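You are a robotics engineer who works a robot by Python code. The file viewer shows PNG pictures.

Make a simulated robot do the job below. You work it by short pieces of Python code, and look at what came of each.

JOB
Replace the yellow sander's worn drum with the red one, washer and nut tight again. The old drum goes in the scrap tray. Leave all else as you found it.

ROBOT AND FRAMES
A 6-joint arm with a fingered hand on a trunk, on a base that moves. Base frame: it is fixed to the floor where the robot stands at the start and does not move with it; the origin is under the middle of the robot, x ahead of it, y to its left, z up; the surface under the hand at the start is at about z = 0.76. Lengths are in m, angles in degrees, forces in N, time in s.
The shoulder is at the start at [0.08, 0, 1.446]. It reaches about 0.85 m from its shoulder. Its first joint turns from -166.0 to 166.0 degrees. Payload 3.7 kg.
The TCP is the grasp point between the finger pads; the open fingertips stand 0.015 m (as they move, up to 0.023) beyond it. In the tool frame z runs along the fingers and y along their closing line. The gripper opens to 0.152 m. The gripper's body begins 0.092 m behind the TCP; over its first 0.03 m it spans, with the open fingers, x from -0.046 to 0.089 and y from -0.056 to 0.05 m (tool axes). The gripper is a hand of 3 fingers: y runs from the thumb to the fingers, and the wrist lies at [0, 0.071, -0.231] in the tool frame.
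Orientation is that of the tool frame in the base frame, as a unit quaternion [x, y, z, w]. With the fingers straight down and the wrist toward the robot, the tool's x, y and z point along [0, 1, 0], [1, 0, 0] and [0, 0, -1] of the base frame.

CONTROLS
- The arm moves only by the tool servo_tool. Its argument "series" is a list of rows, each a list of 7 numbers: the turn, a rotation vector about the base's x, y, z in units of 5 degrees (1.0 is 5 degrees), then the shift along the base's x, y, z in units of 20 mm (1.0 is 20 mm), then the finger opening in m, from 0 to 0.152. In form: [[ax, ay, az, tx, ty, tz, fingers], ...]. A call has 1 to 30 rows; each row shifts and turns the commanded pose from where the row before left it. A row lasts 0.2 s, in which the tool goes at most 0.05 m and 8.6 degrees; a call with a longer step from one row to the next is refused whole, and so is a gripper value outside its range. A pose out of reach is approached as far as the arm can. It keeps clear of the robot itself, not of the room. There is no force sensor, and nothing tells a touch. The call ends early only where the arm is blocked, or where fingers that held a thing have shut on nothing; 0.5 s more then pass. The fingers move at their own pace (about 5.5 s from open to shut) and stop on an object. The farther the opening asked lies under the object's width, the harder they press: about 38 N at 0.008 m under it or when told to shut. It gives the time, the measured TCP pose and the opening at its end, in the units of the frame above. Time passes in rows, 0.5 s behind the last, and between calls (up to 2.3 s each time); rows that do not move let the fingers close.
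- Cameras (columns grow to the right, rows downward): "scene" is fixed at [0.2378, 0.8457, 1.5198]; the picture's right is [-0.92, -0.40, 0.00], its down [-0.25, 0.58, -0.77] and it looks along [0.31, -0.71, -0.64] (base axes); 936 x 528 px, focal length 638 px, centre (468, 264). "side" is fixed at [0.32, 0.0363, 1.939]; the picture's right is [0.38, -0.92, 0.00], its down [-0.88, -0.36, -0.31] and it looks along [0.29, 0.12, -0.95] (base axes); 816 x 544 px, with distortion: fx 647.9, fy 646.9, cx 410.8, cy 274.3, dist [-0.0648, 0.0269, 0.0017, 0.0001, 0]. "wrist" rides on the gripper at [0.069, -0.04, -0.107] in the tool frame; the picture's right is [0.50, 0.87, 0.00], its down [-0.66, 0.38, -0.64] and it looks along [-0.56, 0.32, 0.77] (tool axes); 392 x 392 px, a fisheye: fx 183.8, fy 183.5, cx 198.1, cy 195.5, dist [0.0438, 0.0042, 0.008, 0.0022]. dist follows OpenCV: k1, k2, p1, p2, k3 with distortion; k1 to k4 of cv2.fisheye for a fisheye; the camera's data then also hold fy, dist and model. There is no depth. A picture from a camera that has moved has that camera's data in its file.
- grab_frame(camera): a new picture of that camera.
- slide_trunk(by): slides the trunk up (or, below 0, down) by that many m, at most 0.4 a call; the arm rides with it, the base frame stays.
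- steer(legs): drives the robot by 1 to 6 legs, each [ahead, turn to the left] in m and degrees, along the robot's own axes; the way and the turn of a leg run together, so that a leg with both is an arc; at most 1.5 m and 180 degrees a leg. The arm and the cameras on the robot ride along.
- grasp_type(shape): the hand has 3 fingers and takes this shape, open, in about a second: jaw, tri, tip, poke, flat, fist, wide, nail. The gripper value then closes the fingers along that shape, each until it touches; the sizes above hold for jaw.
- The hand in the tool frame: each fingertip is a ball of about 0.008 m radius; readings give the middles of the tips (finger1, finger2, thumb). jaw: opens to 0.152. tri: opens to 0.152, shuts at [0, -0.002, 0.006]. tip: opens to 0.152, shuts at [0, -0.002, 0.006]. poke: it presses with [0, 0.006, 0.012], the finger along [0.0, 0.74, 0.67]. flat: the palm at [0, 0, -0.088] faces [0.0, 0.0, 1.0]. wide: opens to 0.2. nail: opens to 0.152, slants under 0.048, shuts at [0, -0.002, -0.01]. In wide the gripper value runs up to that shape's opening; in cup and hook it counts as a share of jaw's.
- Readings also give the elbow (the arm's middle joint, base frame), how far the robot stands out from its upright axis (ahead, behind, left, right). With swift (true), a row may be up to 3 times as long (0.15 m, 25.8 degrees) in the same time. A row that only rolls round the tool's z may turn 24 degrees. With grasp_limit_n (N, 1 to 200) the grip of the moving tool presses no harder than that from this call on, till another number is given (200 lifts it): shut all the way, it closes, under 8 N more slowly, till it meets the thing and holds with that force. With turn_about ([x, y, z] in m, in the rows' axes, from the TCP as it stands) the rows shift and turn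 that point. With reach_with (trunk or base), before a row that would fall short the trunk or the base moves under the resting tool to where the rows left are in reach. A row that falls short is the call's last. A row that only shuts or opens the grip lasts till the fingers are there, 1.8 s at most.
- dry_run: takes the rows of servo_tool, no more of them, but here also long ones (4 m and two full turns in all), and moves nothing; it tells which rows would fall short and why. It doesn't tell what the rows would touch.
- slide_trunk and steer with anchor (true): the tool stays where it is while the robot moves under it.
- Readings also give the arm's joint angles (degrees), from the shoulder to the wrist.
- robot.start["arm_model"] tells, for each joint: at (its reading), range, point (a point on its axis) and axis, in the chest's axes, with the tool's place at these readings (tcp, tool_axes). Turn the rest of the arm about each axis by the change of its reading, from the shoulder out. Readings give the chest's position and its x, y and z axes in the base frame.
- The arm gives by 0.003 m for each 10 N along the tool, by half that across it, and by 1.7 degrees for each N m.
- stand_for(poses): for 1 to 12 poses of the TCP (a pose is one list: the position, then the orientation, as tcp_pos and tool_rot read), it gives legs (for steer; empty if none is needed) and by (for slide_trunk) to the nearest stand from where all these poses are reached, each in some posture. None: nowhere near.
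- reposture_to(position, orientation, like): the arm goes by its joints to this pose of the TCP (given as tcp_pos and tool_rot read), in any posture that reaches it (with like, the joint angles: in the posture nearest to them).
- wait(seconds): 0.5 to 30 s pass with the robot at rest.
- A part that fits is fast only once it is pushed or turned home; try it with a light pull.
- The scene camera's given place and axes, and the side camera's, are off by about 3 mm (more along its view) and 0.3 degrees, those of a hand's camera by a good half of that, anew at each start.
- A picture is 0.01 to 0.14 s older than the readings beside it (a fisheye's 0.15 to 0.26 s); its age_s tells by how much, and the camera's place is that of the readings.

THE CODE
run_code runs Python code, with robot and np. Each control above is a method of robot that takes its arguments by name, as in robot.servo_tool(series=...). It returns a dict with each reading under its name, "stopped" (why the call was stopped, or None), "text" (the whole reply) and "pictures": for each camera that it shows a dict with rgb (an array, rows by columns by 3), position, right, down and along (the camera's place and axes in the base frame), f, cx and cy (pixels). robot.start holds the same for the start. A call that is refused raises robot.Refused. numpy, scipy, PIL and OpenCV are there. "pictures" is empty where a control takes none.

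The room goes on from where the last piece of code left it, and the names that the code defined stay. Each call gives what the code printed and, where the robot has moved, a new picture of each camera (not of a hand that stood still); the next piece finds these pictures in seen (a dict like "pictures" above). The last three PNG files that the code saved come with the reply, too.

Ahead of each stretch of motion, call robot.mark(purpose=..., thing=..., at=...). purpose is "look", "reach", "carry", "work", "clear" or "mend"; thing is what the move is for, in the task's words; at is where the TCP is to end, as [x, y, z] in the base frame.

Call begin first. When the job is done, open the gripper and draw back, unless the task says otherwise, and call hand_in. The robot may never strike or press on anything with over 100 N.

Request:
begin()

```text
The code runs in /workdir/runs/start0.
clock: 0.0
tcp_pos: [0.5308, -0.0787, 0.9212]
tool_rot: [0.707, 0.707, 0.0, 0.001]
opening: 0.1518
shape: jaw
fingertips: [[0.0725, 0.0417, 0.0068], [-0.0727, 0.0423, 0.0069], [-0.0003, -0.0843, 0.0058]]
joint angles: [8.8, 49.7, 0.0, 25.9, -6.2, -115.2, -9.4]
elbow: [0.3582, -0.0413, 1.2537]
trunk travel left (down, up): [-0.807, 0.033]
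robot x, y, heading: [0.0023, 0.0014, 0.2]
stands out: [0.657, 0.268, 0.304, 0.304]
chest position: [0.0007, -0.0003, 1.446]
chest axes: [[1.0, 0.0, 0.0], [0.0, 1.0, 0.0], [0.0, 0.0, 1.0]]
at 0 s; pictures: scene, wrist, side
```

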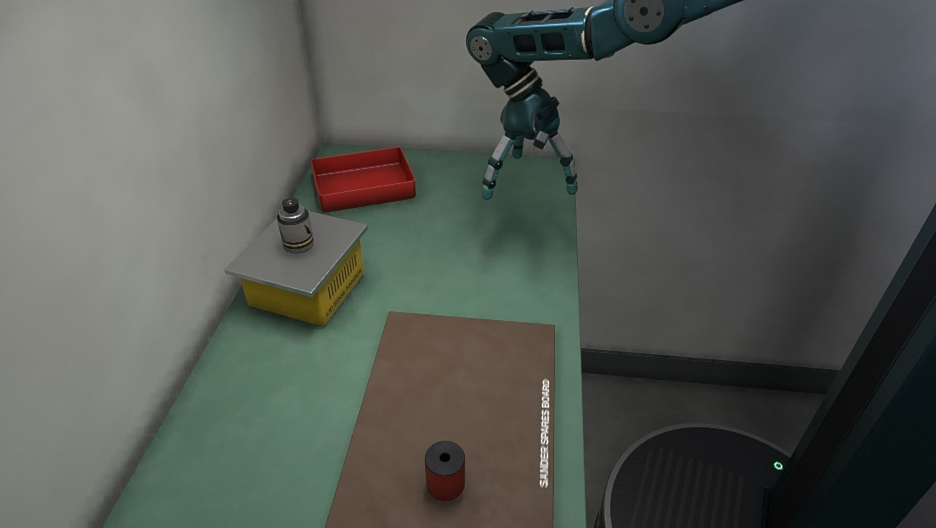

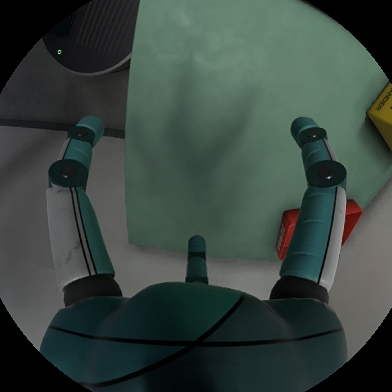

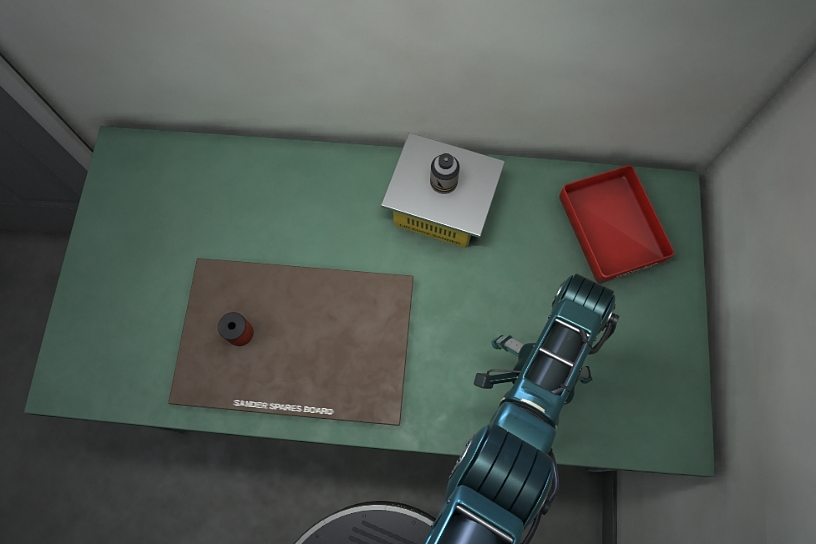

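```python
from PIL import Image
import cv2
print(robot.start.keys())
print(robot.start['arm_model'])
P=robot.start['pictures']
for k,v in P.items():
    print(k,{a:b for a,b in v.items() if a!='rgb'})
def crop(p,box,s,name):
    im=Image.fromarray(np.asarray(p['rgb']).astype(np.uint8)).crop(box)
    im=im.resize((int(im.width*s),int(im.height*s)),Image.BICUBIC); im.save(name)
crop(P['scene'],(215,180,385,335),6,'a.png')
crop(P['side'],(370,120,520,260),7,'b.png')
crop(P['scene'],(405,425,485,515),9,'c.png')
```

```text
dict_keys(['stopped', 'text', 'clock', 'tcp_pos', 'tool_rot', 'opening', 'shape', 'fingertips', 'joint angles', 'elbow', 'trunk travel left (down, up)', 'robot x, y, heading', 'stands out', 'chest position', 'chest axes', 'pictures', 'arm_model'])
{'at': [8.81, 49.73, 0.0, 25.91, -6.24, -115.17, -9.44], 'range': [[-164.0, 164.0], [-66.0, 124.0], [0.0, 0.0], [2.0, 147.0], [-164.0, 164.0], [-115.0, 55.0], [-172.0, 172.0]], 'point': [[0.0799, 0.0, 0.0983], [0.0799, 0.0, 0.0001], [0.1571, -0.0119, -0.0661], [0.3597, -0.0433, -0.1938], [0.4312, -0.0544, -0.2485], [0.6016, -0.0808, -0.2927], [0.5566, -0.0808, -0.3463]], 'axis': [[0.0, 0.0, -1.0], [-0.1532, -0.9882, 0.0], [0.0, 0.0, 0.0], [-0.1532, -0.9882, 0.0], [0.9573, -0.1484, -0.2481], [-0.1256, -0.9865, 0.1054], [-0.6428, 0.0, -0.7661]], 'slides': [False, False, False, False, False, False, False], 'tcp': [0.5309, -0.0808, -0.5233], 'tool_axes': [[0.0, 1.0, 0.0001], [1.0, 0.0, 0.0], [0.0, 0.0001, -1.0]]}
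scene {'position': array([0.2378, 0.8457, 1.5198]), 'right': array([-0.9169, -0.399 ,  0.    ]), 'down': array([-0.2541,  0.584 , -0.771 ]), 'along': array([ 0.3076, -0.7069, -0.6369]), 'f': 638.1, 'cx': 468.0, 'cy': 264.0, 'age_s': 0.021}
wrist {'position': array([ 0.4925, -0.0134,  1.0304]), 'right': array([0.8664, 0.4993, 0.0009]), 'down': array([ 0.3818, -0.6636,  0.6434]), 'along': array([ 0.3218, -0.557 , -0.7656]), 'f': 183.8, 'cx': 198.1, 'cy': 195.5, 'fy': 183.5, 'dist': array([0.0438, 0.0042, 0.008 , 0.0022]), 'model': 'fisheye', 'age_s': 0.244}
side {'position': array([0.32  , 0.0363, 1.939 ]), 'right': array([ 0.3808, -0.9246,  0.    ]), 'down': array([-0.8785, -0.3618, -0.312 ]), 'along': array([ 0.2885,  0.1188, -0.9501]), 'f': 647.9, 'cx': 410.8, 'cy': 274.3, 'fy': 646.9, 'dist': array([-0.0648,  0.0269,  0.0017,  0.0001,  0.    ]), 'model': 'radial', 'age_s': 0.021}
at 0 s; pictures: a.png, b.png, c.png
```

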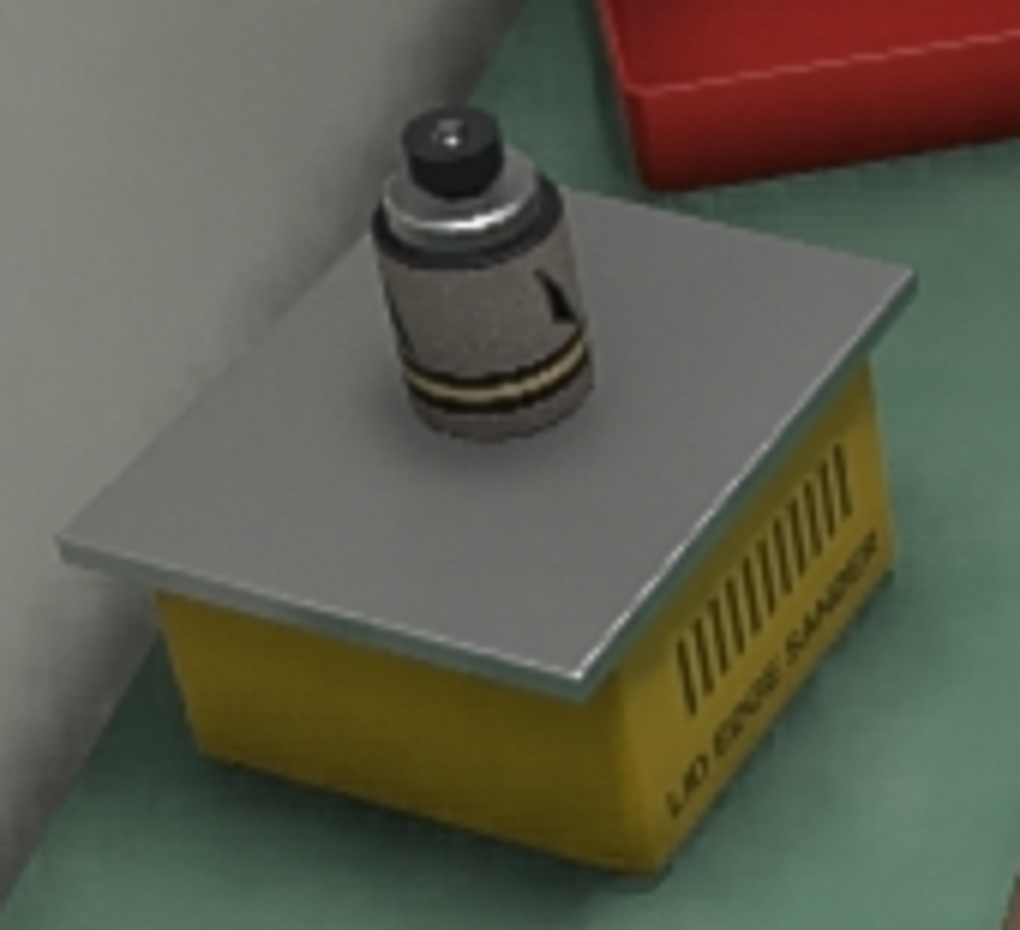

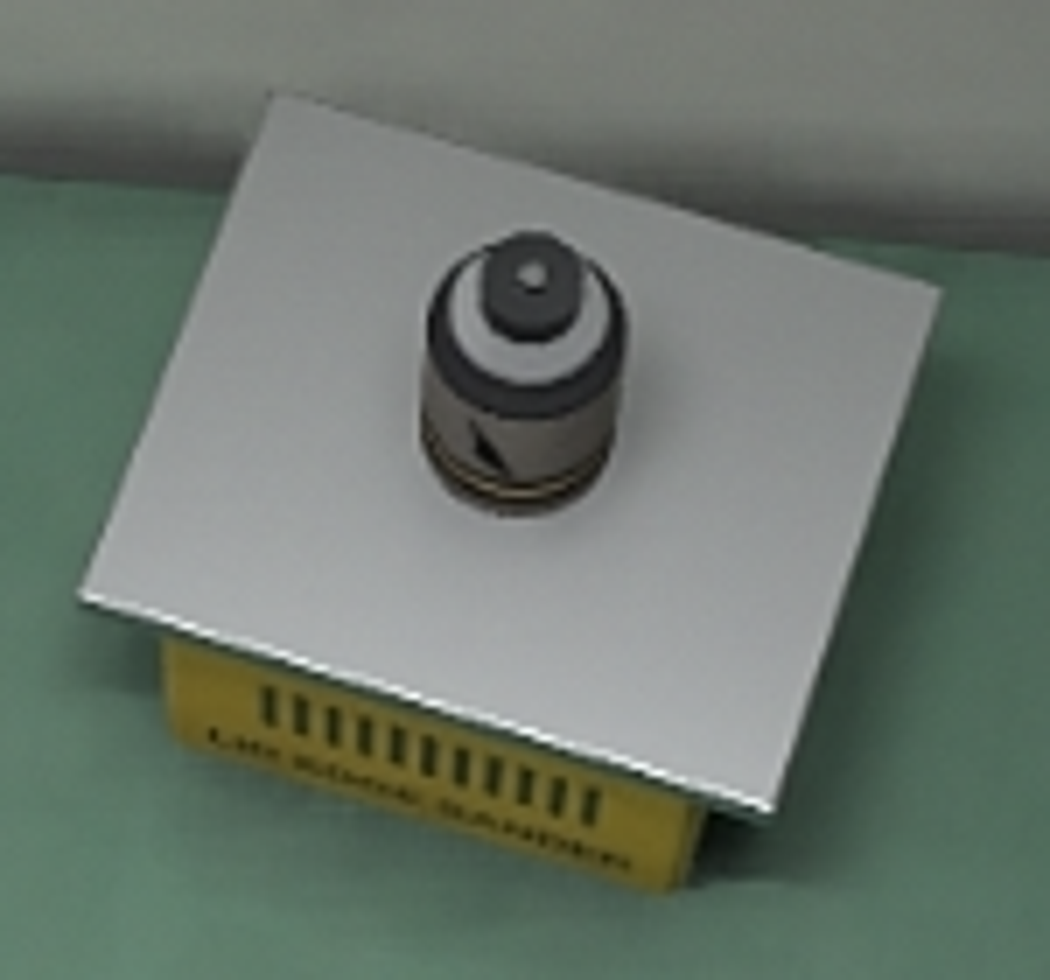

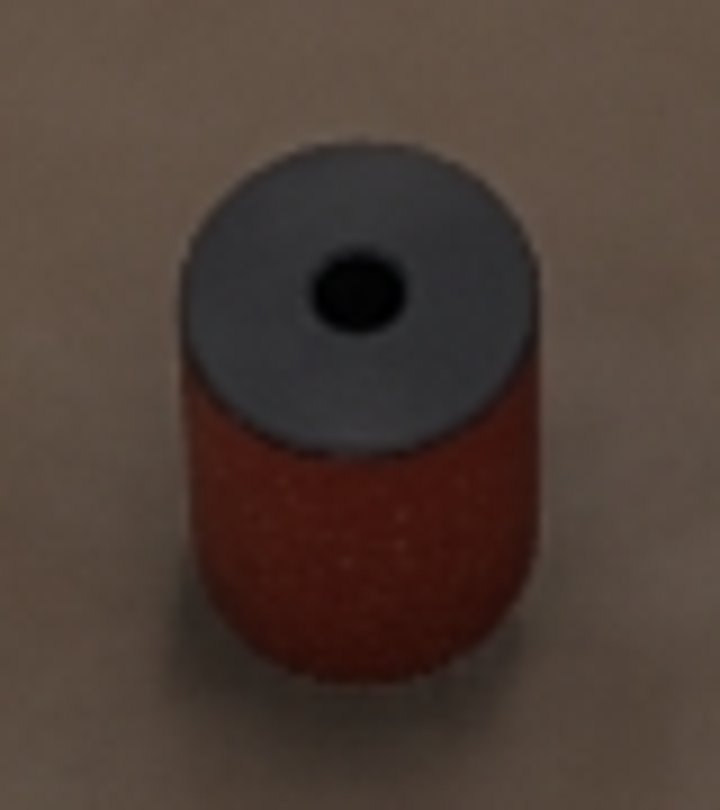

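```python
from scipy.spatial.transform import Rotation as R
from scipy.optimize import least_squares
np.set_printoptions(precision=4,suppress=True)
def axes(p):
    M=np.array([p['right'],p['down'],p['along']],float)
    u,s,vt=np.linalg.svd(M); return u@vt
def proj(p,X):
    X=np.atleast_2d(np.array(X,float))
    c=(X-np.array(p['position']))@axes(p).T
    fx=p['f'];fy=p.get('fy',fx)
    m=p.get('model')
    if m=='fisheye':
        r=np.hypot(c[:,0],c[:,1]); th=np.arctan2(r,c[:,2]);k=p['dist']
        td=th*(1+k[0]*th**2+k[1]*th**4+k[2]*th**6+k[3]*th**8)
        x=c[:,0]/np.maximum(r,1e-12)*td;y=c[:,1]/np.maximum(r,1e-12)*td
    else:
        x=c[:,0]/c[:,2];y=c[:,1]/c[:,2]
        if m=='radial':
            k1,k2,p1,p2,k3=p['dist'];r2=x*x+y*y;d=1+k1*r2+k2*r2**2+k3*r2**3
            x,y=x*d+2*p1*x*y+p2*(r2+2*x*x),y*d+p1*(r2+2*y*y)+2*p2*x*y
    return np.c_[fx*x+p['cx'],fy*y+p['cy']]
def ray(p,uv):
    fx=p['f'];fy=p.get('fy',fx)
    K=np.array([[fx,0,p['cx']],[0,fy,p['cy']],[0,0,1.]])
    m=p.get('model');pt=np.array(uv,float).reshape(1,1,2)
    if m=='fisheye':
        x=(uv[0]-p['cx'])/fx;y=(uv[1]-p['cy'])/fy;td=np.hypot(x,y);th=td;k=p['dist']
        for i in range(30): th=td/(1+k[0]*th**2+k[1]*th**4+k[2]*th**6+k[3]*th**8)
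        d=np.array([x/td*np.sin(th),y/td*np.sin(th),np.cos(th)])
    elif m=='radial':
        x,y=cv2.undistortPoints(pt,K,np.array(p['dist'],float)).ravel();d=np.array([x,y,1])
    else: d=np.array([(uv[0]-p['cx'])/fx,(uv[1]-p['cy'])/fy,1])
    d=d@axes(p);return d/np.linalg.norm(d)
def onz(p,uv,z):
    d=ray(p,uv);o=np.array(p['position']);return o+d*(z-o[2])/d[2]
def tri(obs):
    A=np.zeros((3,3));b=np.zeros(3)
    for p,uv in obs:
        d=ray(p,uv);M=np.eye(3)-np.outer(d,d);A+=M;b+=M@np.array(p['position'])
    X=np.linalg.solve(A,b)
    return X,[ (proj(p,X)[0]-uv).round(2) for p,uv in obs]
def avg(cam,n=8):
    L=[]
    for i in range(n):
        r=robot.grab_frame(camera=cam);p=r['pictures'][cam];L.append(np.asarray(p['rgb'],float))
    q=dict(p);q['rgb']=np.mean(L,0);return q
def crop(p,box,s,name,gamma=1.0,pts=None):
    a=np.clip(np.asarray(p['rgb'],float),0,255)
    a=255*(a/255)**gamma
    a=a[box[1]:box[3],box[0]:box[2]].astype(np.float32)
    a=np.clip(cv2.resize(a,None,fx=s,fy=s,interpolation=cv2.INTER_CUBIC),0,255).astype(np.uint8).copy()
    if pts is not None:
        for X,col in pts:
            for u,v in proj(p,X):
                cv2.circle(a,(int(round((u-box[0]+OFF)*s)),int(round((v-box[1]+OFF)*s))),1,col,-1)
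    Image.fromarray(a).save(name); return a
OFF=0.0
S0=avg('scene');D0=avg('side')
print(robot.grab_frame(camera='side')['text'])
crop(S0,(265,190,325,260),15,'a.png',0.7)
crop(D0,(420,145,470,200),18,'b.png',0.7)
crop(D0,(210,302,264,354),18,'c.png',0.7)
def sc(u,v):return (215+u/6,180+v/6)
def sd(u,v):return (370+u/7,120+v/7)
for n,a,b in [('top',(451,134),(532,274)),('c1',(58,540),(274,92)),('c2',(580,680),(78,594)),('c3',(914,270),(774,808)),('base1',(655,878),(178,745)),('base2',(893,568),(678,895))]:
    print(n,tri([(S0,sc(*a)),(D0,sd(*b))]))
```

```text
taken
top (array([0.8354, 0.1834, 0.9488]), [array([-0.38, -0.16]), array([-0.01,  0.37])])
c1 (array([0.9088, 0.2822, 0.8589]), [array([0.45, 0.18]), array([-0.01, -0.39])])
c2 (array([0.7508, 0.2722, 0.8577]), [array([-0.2 , -0.07]), array([-0.01,  0.18])])
c3 (array([0.763 , 0.0836, 0.8586]), [array([-0.33, -0.12]), array([-0.03,  0.34])])
base1 (array([0.7583, 0.2494, 0.7613]), [array([0.37, 0.13]), array([ 0.02, -0.33])])
base2 (array([0.7702, 0.1037, 0.757 ]), [array([-0.25, -0.09]), array([-0.02,  0.25])])
at 0 s; pictures: a.png, b.png, c.png
```

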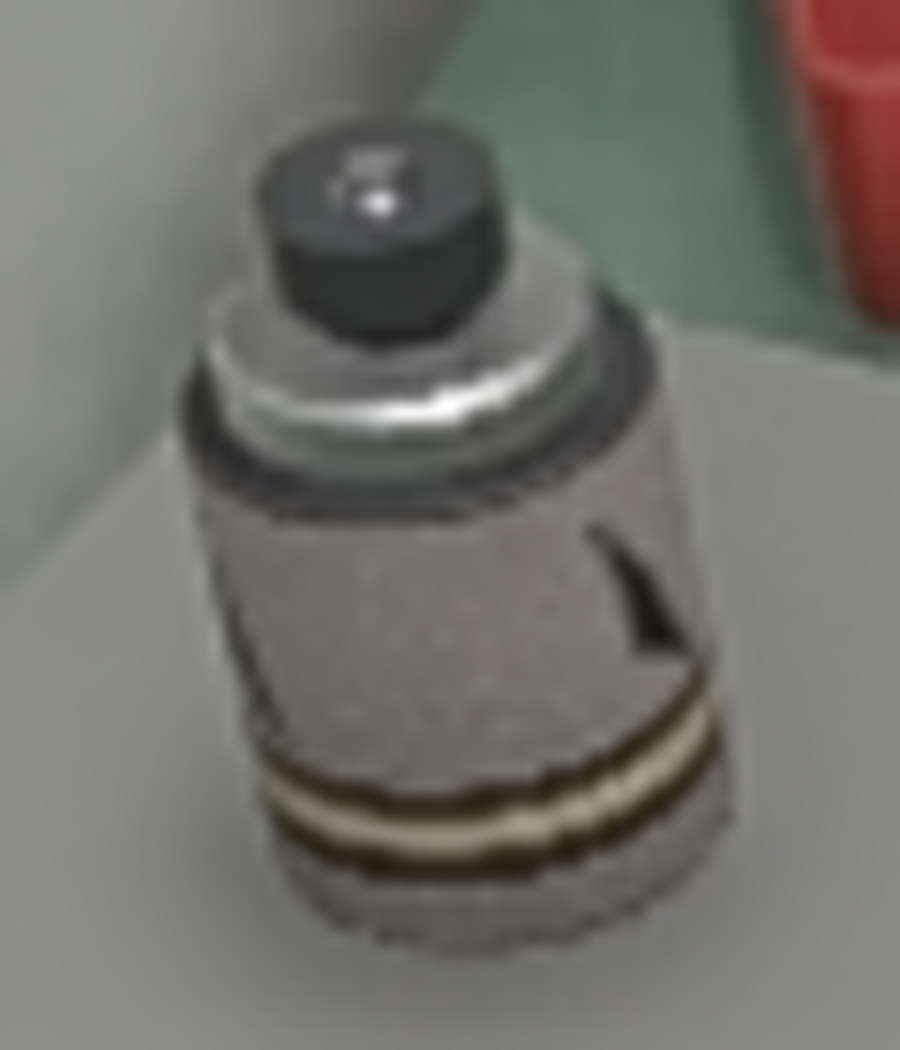

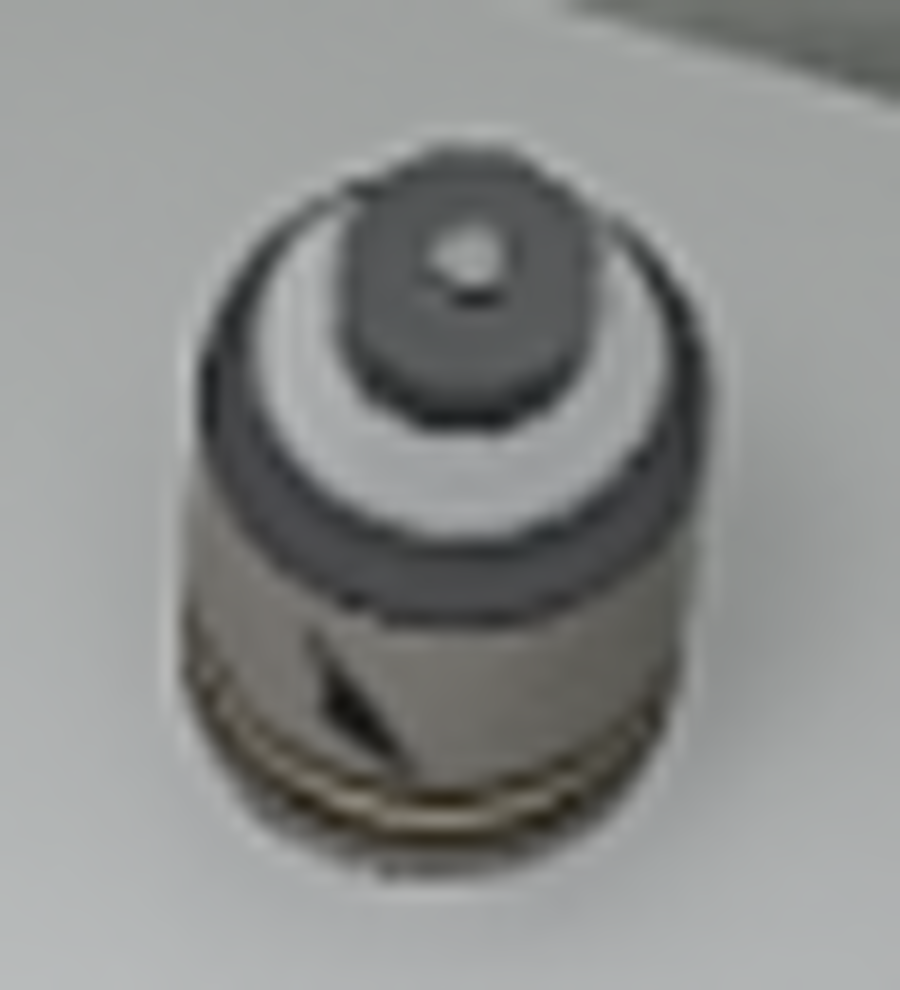

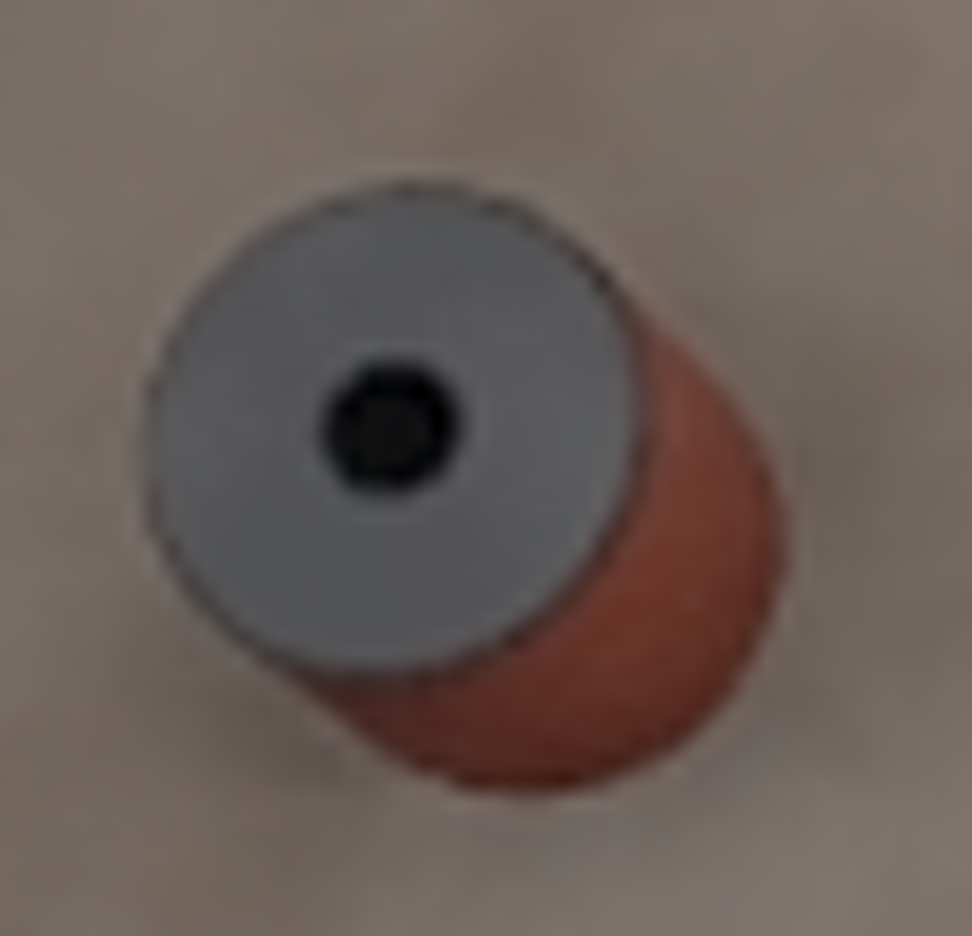

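```python
def circ(c,r,n=90):
    t=np.linspace(0,2*np.pi,n,endpoint=False);return np.c_[c[0]+r*np.cos(t),c[1]+r*np.sin(t),np.full(n,c[2])]
def dcirc(p,c,r,uvs):
    q=proj(p,circ(c,r,720));ce=proj(p,[c])[0];out=[]
    for uv in uvs:
        uv=np.array(uv);d=np.linalg.norm(q-uv,axis=1);i=d.argmin()
        t=q[(i+1)%720]-q[i-1];n=np.array([t[1],-t[0]]);n/=np.linalg.norm(n)
        out.append(n@(uv-q[i]))
    return out
A=lambda L:[(265+u/15,190+v/15) for u,v in L]
B=lambda L:[(420+u/18,145+v/18) for u,v in L]
C=lambda L:[(210+u/18,302+v/18) for u,v in L]
E=lambda L:[(405+u/9,425+v/9) for u,v in L]
def fitc(obs,x0):
    r=least_squares(lambda x:np.concatenate([dcirc(p,x[:3],x[3],u) for p,u in obs]),x0,diff_step=1e-4)
    return r.x,np.abs(r.fun).max()
print('old top',fitc([(S0,A([(180,410),(205,470),(290,517),(400,525),(520,500),(620,437),(660,360),(635,300)])),(D0,B([(197,380),(225,500),(320,595),(450,632),(590,595),(685,500),(712,390),(670,270),(260,245)]))],[.835,.183,.92,.026]))
print('old bot',fitc([(S0,A([(285,885),(360,940),(470,957),(600,930),(700,870),(737,800)])),(D0,B([(200,740),(290,840),(430,882),(570,840),(660,750)]))],[.835,.183,.86,.026]))
print('washer top',fitc([(S0,A([(207,335),(250,398),(380,422),(500,395),(580,340),(590,280),(540,225)])),(D0,B([(253,340),(300,465),(380,522),(460,535),(560,510),(640,435),(670,340),(640,260),(290,240)]))],[.835,.183,.93,.021]))
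print('nut top',fitc([(S0,A([(255,185),(290,240),(380,255),(470,222),(497,170),(460,120),(380,113),(300,135)])),(D0,B([(340,265),(375,185),(470,143),(560,180),(597,260),(560,350),(465,385),(375,350)]))],[.835,.183,.945,.013]))
print('red top',fitc([(S0,E([(182,300),(230,410),(360,458),(490,410),(540,300),(490,190),(360,142),(230,190)])),(D0,C([(143,450),(210,610),(380,685),(560,610),(650,420),(580,250),(410,180),(230,250)]))],[.43,.4,.82,.026]))
print('red bot',fitc([(S0,E([(200,590),(260,660),(360,686),(470,655),(530,580)])),(D0,C([(400,765),(530,795),(680,745),(765,650),(790,540)]))],[.43,.4,.77,.026]))
print('red hole',fitc([(S0,E([(310,292),(358,335),(408,292),(358,250)])),(D0,C([(320,432),(388,497),(461,425),(395,358)]))],[.43,.4,.82,.007]))
for n,a,b in [('board1',(389.5,311.5),(413,276)),('board2',(555,324.5),(400,425)),('tray1',(311,160),(632,165.5)),('tray2',(401,147.5),(675.5,255)),('tray3',(415.5,180),(599.5,281)),('tray4',(320.5,195.5),(560.5,187))]:
    print(n,tri([(S0,a),(D0,b)]))
for uv in [(25,412),(714,476),(700,171),(101,127)]: print(onz(D0,uv,.76))
crop(S0,(295,135,430,225),7,'a.png',0.7)
crop(D0,(545,155,690,295),7,'b.png',0.7)
```

```text
old top (array([0.8348, 0.1831, 0.9224, 0.0252]), np.float64(0.25497175908101))
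old bot (array([0.8358, 0.183 , 0.8635, 0.0253]), np.float64(0.26696112916605336))
washer top (array([0.8352, 0.1832, 0.9318, 0.0201]), np.float64(0.2661951275053988))
nut top (array([0.835 , 0.1831, 0.9488, 0.0128]), np.float64(0.43479642001819485))
red top (array([0.4488, 0.4331, 0.8219, 0.0252]), np.float64(0.34251939565269324))
red bot (array([ 0.4486,  0.4443,  0.7219, -0.0243]), np.float64(9.952762879784364))
red hole (array([ 0.4489,  0.4333,  0.8231, -0.0069]), np.float64(0.08849136344440867))
board1 (array([0.6746, 0.1778, 0.7651]), [array([-0.17, -0.06]), array([-0.02,  0.16])])
board2 (array([0.4076, 0.0934, 0.7632]), [array([-0.53, -0.13]), array([-0.13,  0.5 ])])
tray1 (array([ 1.0404, -0.1384,  0.8049]), [array([0.32, 0.14]), array([ 0.02, -0.38])])
tray2 (array([ 0.8888, -0.2678,  0.8041]), [array([-0.48, -0.19]), array([-0.06,  0.61])])
tray3 (array([ 0.7854, -0.1471,  0.8116]), [array([1.33, 0.48]), array([ 0.16, -1.57])])
tray4 (array([ 0.9376, -0.0217,  0.8101]), [array([0.23, 0.09]), array([ 0.01, -0.25])])
[0.1649 0.7351 0.76  ]
[ 0.5354 -0.4538  0.76  ]
[ 1.1111 -0.2796  0.76  ]
[0.7327 0.9133 0.76  ]
at 0 s; pictures: a.png, b.png
```

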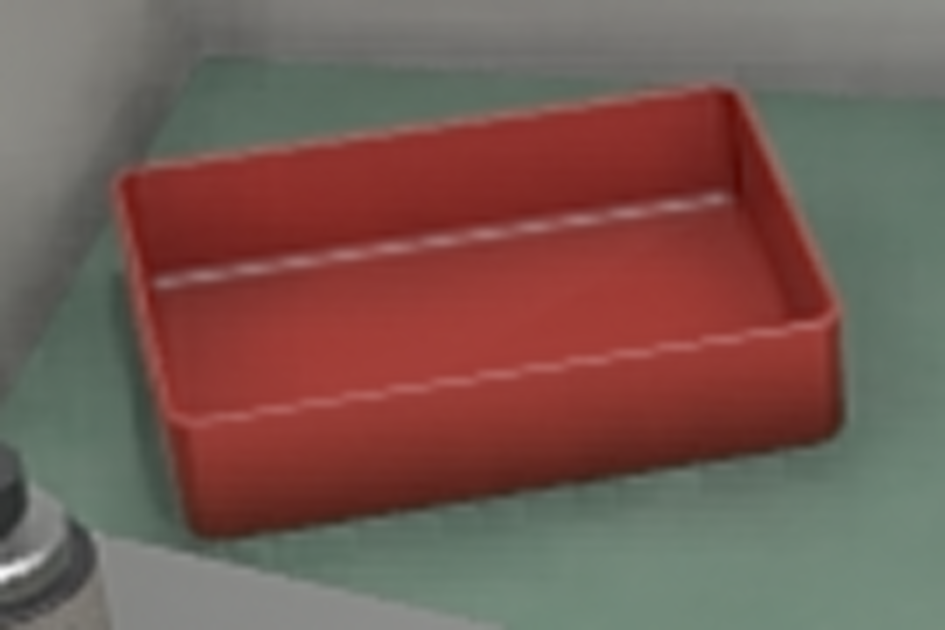

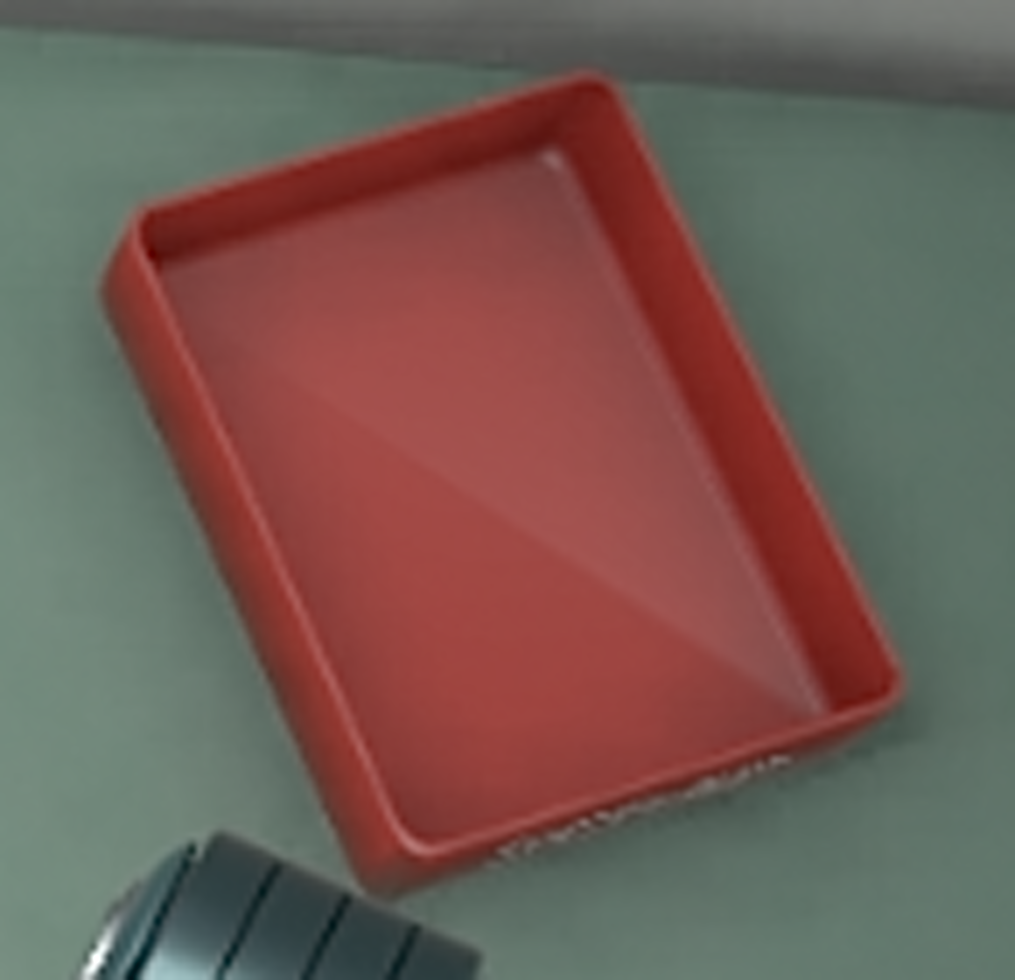

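```python
crop(S0,(0,0,936,528),1.6,'a.png',0.55)
crop(D0,(0,0,816,544),1.8,'b.png',0.55)
crop(S0,(440,0,620,215),5,'c.png',0.6)
def Rt(psi): # fingers down, rolled by psi (deg) about base z from the start orientation
    return R.from_euler('z',psi,degrees=True)*R.from_matrix(np.array([[0,1,0],[1,0,0],[0,0,-1.]]).T)
SP=np.array([0.835,0.183]);RD=np.array([0.4488,0.4332]);TR=np.array([0.913,-0.144])
def pose(xy,z,psi): return [float(xy[0]),float(xy[1]),z]+Rt(psi).as_quat().tolist()
for L in ([pose(SP,.94,a) for a in (-120,-60,0,60,120,170)],[pose(SP,.94,a) for a in (-120,-60,0,60,120,170)]+[pose(TR,.81,90),pose(RD,.81,90)],[pose(SP,.94,150)]):
    r=robot.stand_for(poses=L);print(r['text'])
```

```text
legs: None
by: None
legs: None
by: None
legs: [[0.0, 33.7], [0.2704, 0.0], [0.0, -33.7]]
by: -0.2
at 0 s; pictures: scene, wrist, side, a.png, b.png, c.png
```

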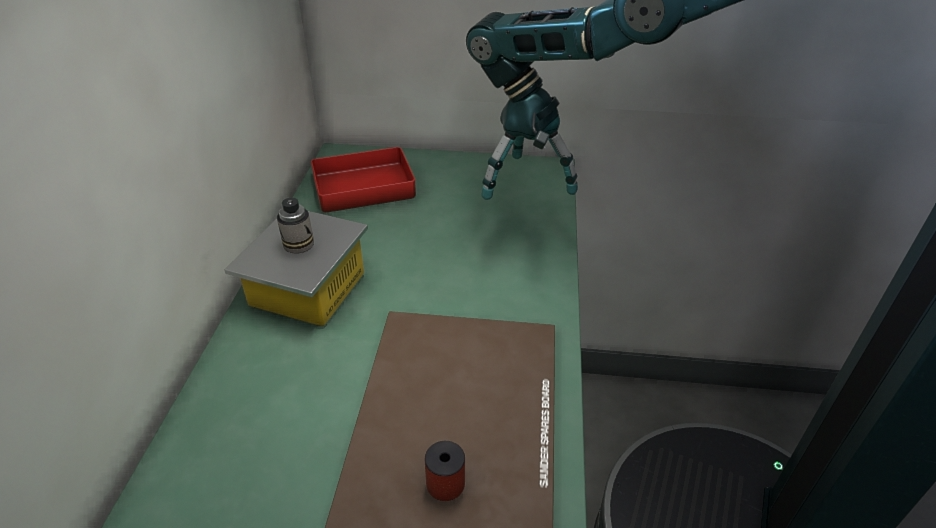

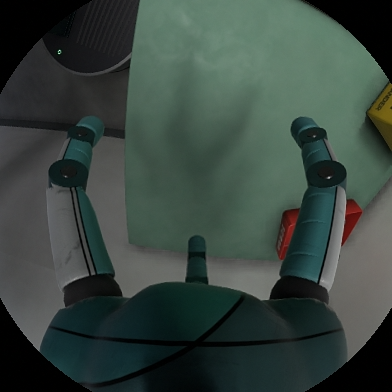

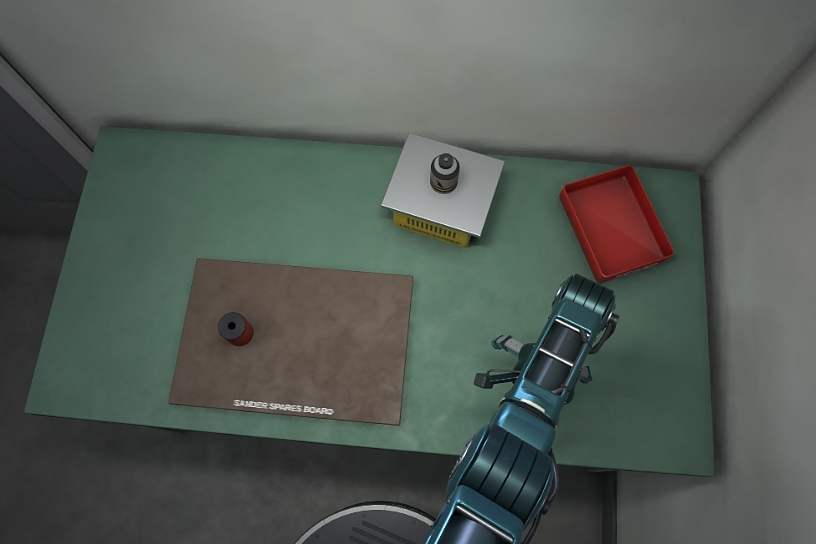

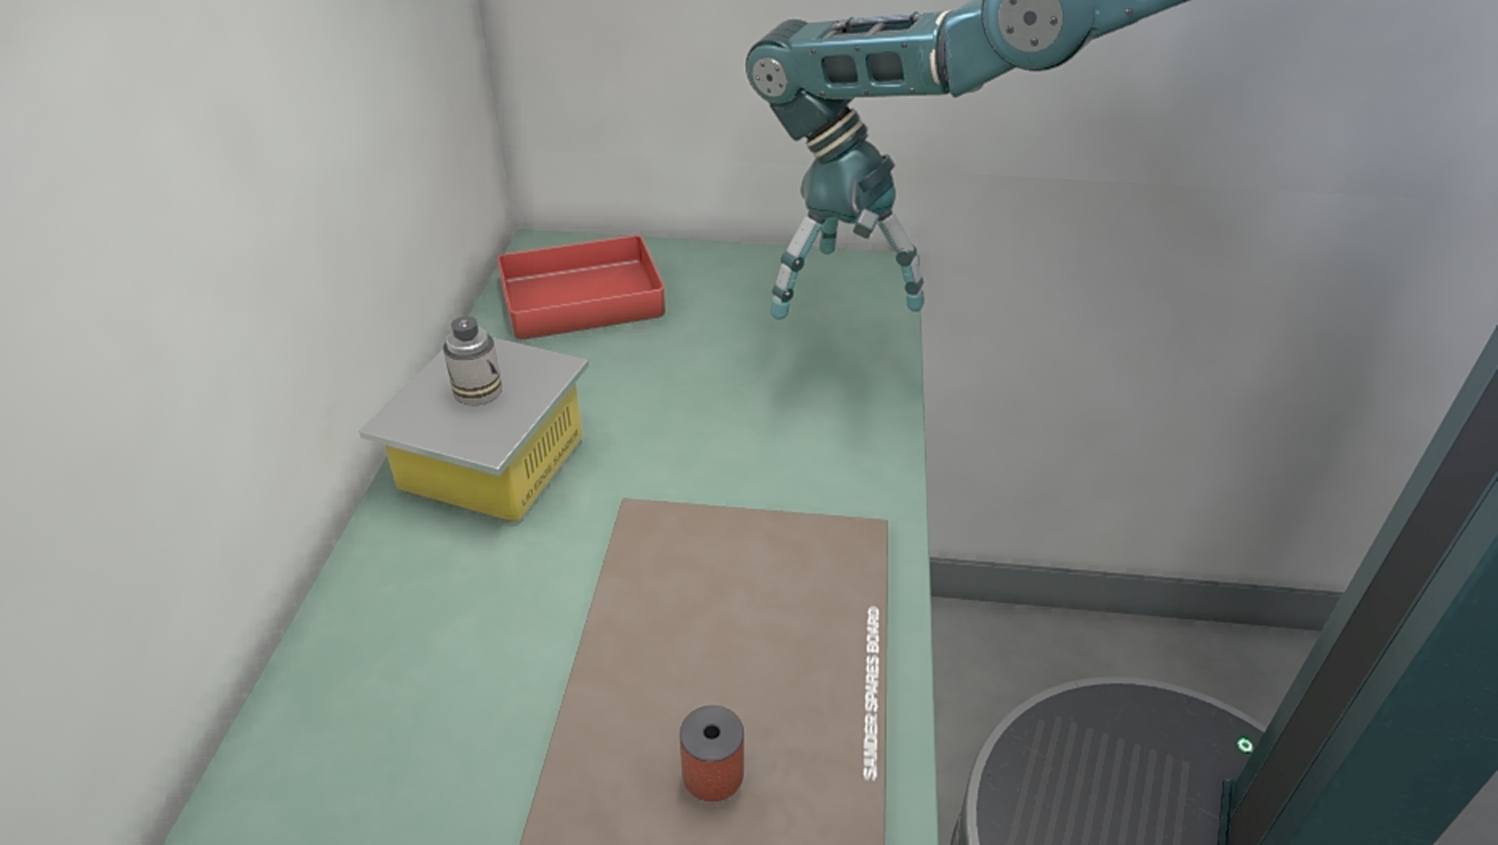

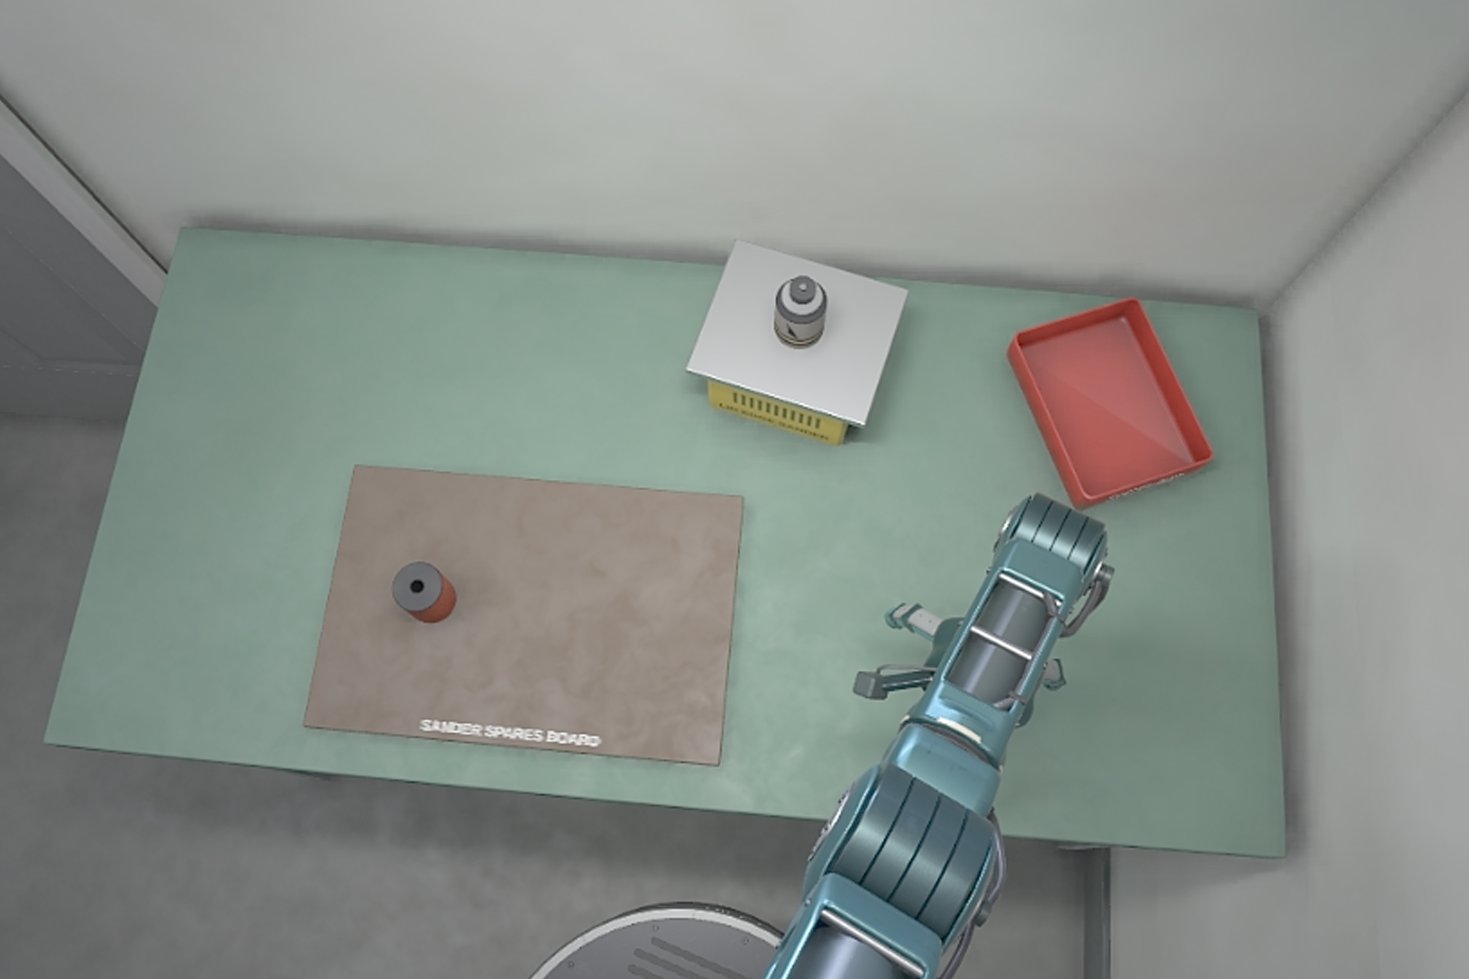

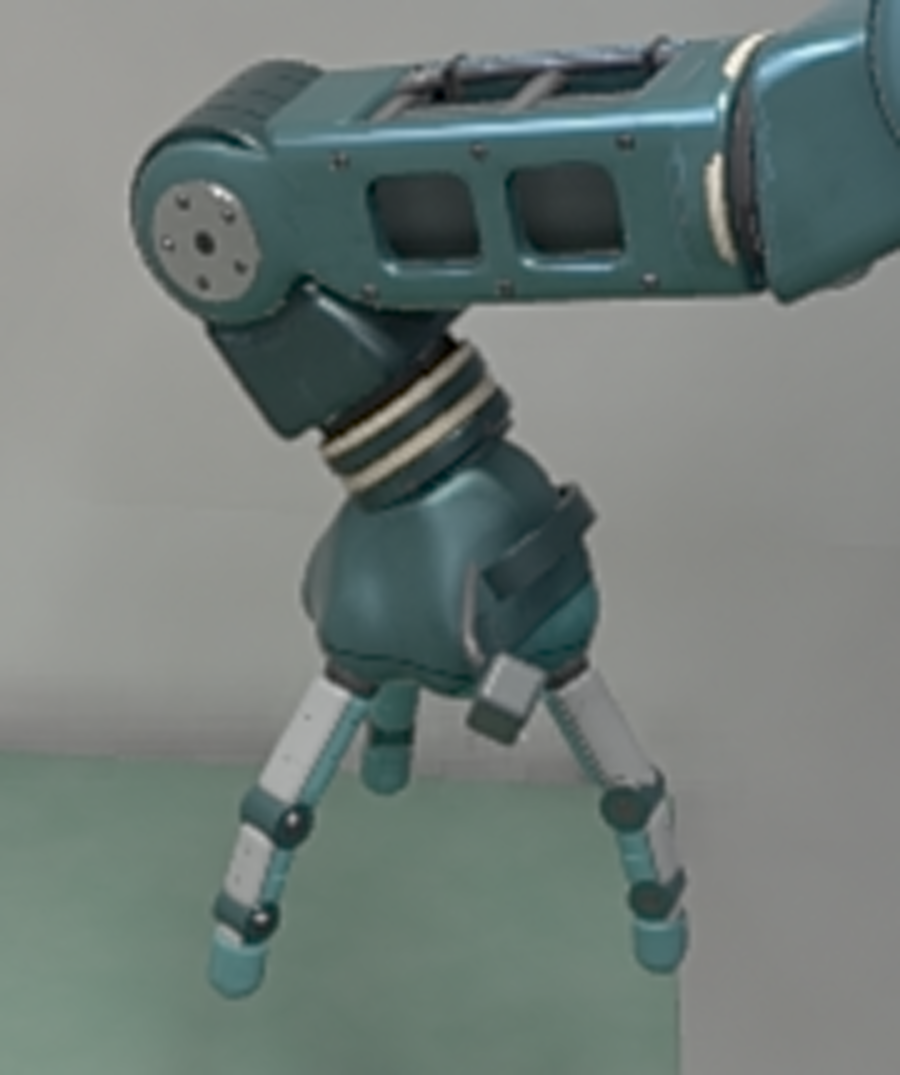

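```python
NW=np.array([0.954,0.300]);NW/=np.linalg.norm(NW);TW=np.array([-NW[1],NW[0]])
def nt(X): return np.array([X[:2]@NW,X[:2]@TW,X[2] if len(X)>2 else 0])
# room corner
def hl(p,uv):
    d=ray(p,uv)[:2];return np.array(p['position'][:2]),d/np.linalg.norm(d)
for a,b in [((299,0),(816,49)),((318,130),(711,165))]:
    o1,d1=hl(S0,a);o2,d2=hl(D0,b);t=np.linalg.solve(np.c_[d1,-d2],o2-o1);print('corner',nt(o1+d1*t[0]))
print('spindle',nt(SP),'red',nt(RD),'tray',nt(TR))
for uv in [(25,412),(714,476),(700,171),(101,127)]: print('table',nt(onz(D0,uv,.76)))
print('door foot',nt(onz(D0,(30,232),0)),'skirt',nt(onz(D0,(603,520),0)))
for z in (0,.03,.7): print('legs',z,nt(onz(D0,(183,432),z)),nt(onz(D0,(590,470),z)))
for z in (.2,.25,.3,.35): print(z,onz(D0,(385,503),z),onz(S0,(604,500),z),onz(S0,(700,424),z),'col',onz(S0,(766,488),z))
print('J6 cap',tri([(S0,(440+205/5,243/5)),(D0,(1005/1.8,524/1.8))]))
AM=robot.start['arm_model'];Q0=np.array(AM['at']);IDX=[0,1,3,4,5,6]
LO=np.array(AM['range'])[:,0];HI=np.array(AM['range'])[:,1]
def fk(q,allp=False):
    Rm=np.eye(3);t=np.zeros(3);pts=[]
    for i in range(7):
        p=np.array(AM['point'][i]);pts.append(Rm@p+t)
        if i==2: continue
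        a=np.array(AM['axis'][i]);a=a/np.linalg.norm(a)
        Ri=R.from_rotvec(a*np.radians(q[i]-Q0[i])).as_matrix()
        t=t+Rm@(p-Ri@p);Rm=Rm@Ri
    out=(Rm@np.array(AM['tcp'])+t,Rm@np.array(AM['tool_axes']).T)
    return out+(pts,) if allp else out
def ik(pos,rot,stand,q0):
    bx,by,h,cz=stand;Rb=R.from_euler('z',h,degrees=True)
    p=Rb.inv().apply(np.array(pos)-[bx,by,cz]);Rm=(Rb.inv()*rot).as_matrix()
    def f(x):
        q=np.zeros(7);q[IDX]=x;a,b=fk(q)
        return np.r_[(a-p)*5,R.from_matrix(b@Rm.T).as_rotvec()]
    x0=np.clip(np.array(q0,float)[IDX],LO[IDX]+.5,HI[IDX]-.5)
    r=least_squares(f,x0,bounds=(LO[IDX],HI[IDX]),x_scale=50,max_nfev=60)
    q=np.zeros(7);q[IDX]=r.x;return q,np.linalg.norm(r.fun)
for d,cz in [(0.6,1.25),(0.56,1.3),(0.56,1.38),(0.52,1.42)]:
    h=12.4;u=np.array([np.cos(np.radians(h)),np.sin(np.radians(h))]);b=SP-u*d
    print('stand',d,cz,b,nt(b))
    q=np.array([0,20,0,40,0,-40,160.])
    for ps in range(180,-170,-30):
        q,e=ik([*SP,.94],Rt(ps),(*b,h,cz),q);print(ps,q.round(0),round(e,4))
W0=avg('wrist');crop(W0,(0,0,392,392),3,'a.png',0.5)
```

```text
corner [ 0.9828 -0.6136  0.    ]
corner [ 0.9922 -0.624   0.    ]
spindle [ 0.8514 -0.0759  0.    ] red [0.5581 0.2786 0.    ] tray [ 0.8278 -0.4113  0.    ]
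table [0.3779 0.6518 0.76  ]
table [ 0.3746 -0.5935  0.76  ]
table [ 0.976  -0.6001  0.76  ]
table [0.9729 0.6515 0.76  ]
door foot [0.9905 1.2537 0.    ] skirt [ 0.2671 -0.612   0.    ]
legs 0 [0.4058 0.6198 0.    ] [ 0.4016 -0.5737  0.    ]
legs 0.03 [0.4044 0.6092 0.03  ] [ 0.4003 -0.5658  0.03  ]
legs 0.7 [0.3734 0.3739 0.7   ] [ 0.3708 -0.3888  0.7   ]
0.2 [0.2557 0.0809 0.2   ] [0.2639 0.0212 0.2   ] [ 0.0955 -0.276   0.2   ] col [-0.0673 -0.1552  0.2   ]
0.25 [0.2575 0.0796 0.25  ] [0.2629 0.0525 0.25  ] [ 0.1009 -0.2335  0.25  ] col [-0.0558 -0.1173  0.25  ]
0.3 [0.2594 0.0783 0.3   ] [0.2619 0.0837 0.3   ] [ 0.1063 -0.191   0.3   ] col [-0.0442 -0.0794  0.3   ]
0.35 [0.2612 0.077  0.35  ] [0.2609 0.1149 0.35  ] [ 0.1117 -0.1485  0.35  ] col [-0.0326 -0.0415  0.35  ]
J6 cap (array([ 0.6074, -0.0479,  1.1513]), [array([-1.49, -0.57]), array([-0.23,  1.9 ])])
stand 0.6 1.25 [0.249  0.0542] [ 0.2538 -0.023   0.    ]
180 [ -0.  39.   0.  98.  -3. -96. 172.] 0.3343
150 [  -5.   39.    0.  103.  -23. -103.  172.] 0.7685
120 [ -10.   42.    0.  110.  -49. -115.  172.] 1.1431
90 [ -13.   43.    0.  114.  -70. -115.  172.] 1.484
60 [ -15.   45.    0.  123.  -95. -115.  172.] 1.803
30 [ -10.   62.    0.  147. -153. -115.  172.] 1.9969
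0 [   3.   64.    0.  147. -164. -115.  172.] 2.0898
-30 [  12.   64.    0.  147. -164. -115.  172.] 2.2595
-60 [  22.   63.    0.  147. -164. -115.  172.] 2.4926
-90 [  34.   61.    0.  147. -164. -115.  172.] 2.7701
-120 [  50.   56.    0.  147. -164. -115.  172.] 3.0729
-150 [ 164.  -23.    0.  147. -164. -115.  172.] 2.7041
stand 0.56 1.3 [0.2881 0.0627] [ 0.2936 -0.0266  0.    ]
180 [  1.  28.   0. 105.  -0. -93. 172.] 0.3356
150 [  -2.   30.    0.  108.  -17. -100.  172.] 0.7893
120 [  -9.   35.    0.  114.  -47. -115.  172.] 1.1734
90 [ -12.   36.    0.  119.  -69. -115.  172.] 1.5153
60 [ -21.   45.    0.  147. -115. -115.  172.] 1.8202
30 [  -8.   59.    0.  147. -158. -115.  172.] 1.9712
0 [   4.   60.    0.  147. -164. -115.  172.] 2.0605
-30 [  14.   59.    0.  147. -164. -115.  172.] 2.227
-60 [  26.   58.    0.  147. -164. -115.  172.] 2.4541
-90 [  40.   54.    0.  147. -164. -115.  172.] 2.7213
-120 [ 164.  -18.    0.  147. -164. -115.  170.] 2.6032
-150 [ 164.  -19.    0.  147. -164. -115.  172.] 2.6195
stand 0.56 1.38 [0.2881 0.0627] [ 0.2936 -0.0266  0.    ]
180 [  5.  21.   0.  96.   7. -76. 172.] 0.32
150 [ 12.  17.   0.  97.  14. -68. 172.] 0.7961
120 [ 21.  -2.   0.  92.  46. -22. 172.] 1.2024
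90 [  3.   6.   0.  92. 148.  55.  97.] 0.9391
60 [  5.   4.   0.  88. 156.  55. 125.] 1.1618
30 [  2.   3.   0.  81. 164.  55. 161.] 1.3049
0 [  2.   3.   0.  81. 164.  55. 172.] 1.4255
-30 [  6.   1.   0.  84. 164.  55. 172.] 1.6612
-60 [ 10.  -2.   0.  89. 164.  55. 172.] 1.9729
-90 [ 14.  -5.   0.  94. 164.  55. 172.] 2.3263
-120 [ 18.  -8.   0. 100. 164.  55. 172.] 2.7003
-150 [ 22. -12.   0. 106. 164.  55. 172.] 3.0812
stand 0.52 1.42 [0.3271 0.0713] [ 0.3335 -0.0301  0.    ]
180 [  6.  12.   0. 100.   9. -71. 172.] 0.3031
150 [ 17.   5.   0. 101.  20. -58. 172.] 0.7544
120 [ 23.  -9.   0.  94.  47. -20. 172.] 1.1243
90 [  3.  -1.   0.  95. 149.  55.  98.] 0.871
60 [  6.  -3.   0.  90. 156.  55. 125.] 1.0877
30 [  2.  -3.   0.  84. 164.  55. 161.] 1.228
0 [  3.  -4.   0.  84. 164.  55. 172.] 1.3541
-30 [  8.  -5.   0.  86. 164.  55. 172.] 1.5981
-60 [ 12.  -8.   0.  90. 164.  55. 172.] 1.9171
-90 [ 18. -12.   0.  96. 164.  55. 172.] 2.2761
-120 [ 23. -15.   0. 102. 164.  55. 172.] 2.6547
-150 [ 29. -20.   0. 108. 164.  55. 172.] 3.0402
at 0 s; pictures: a.png
```

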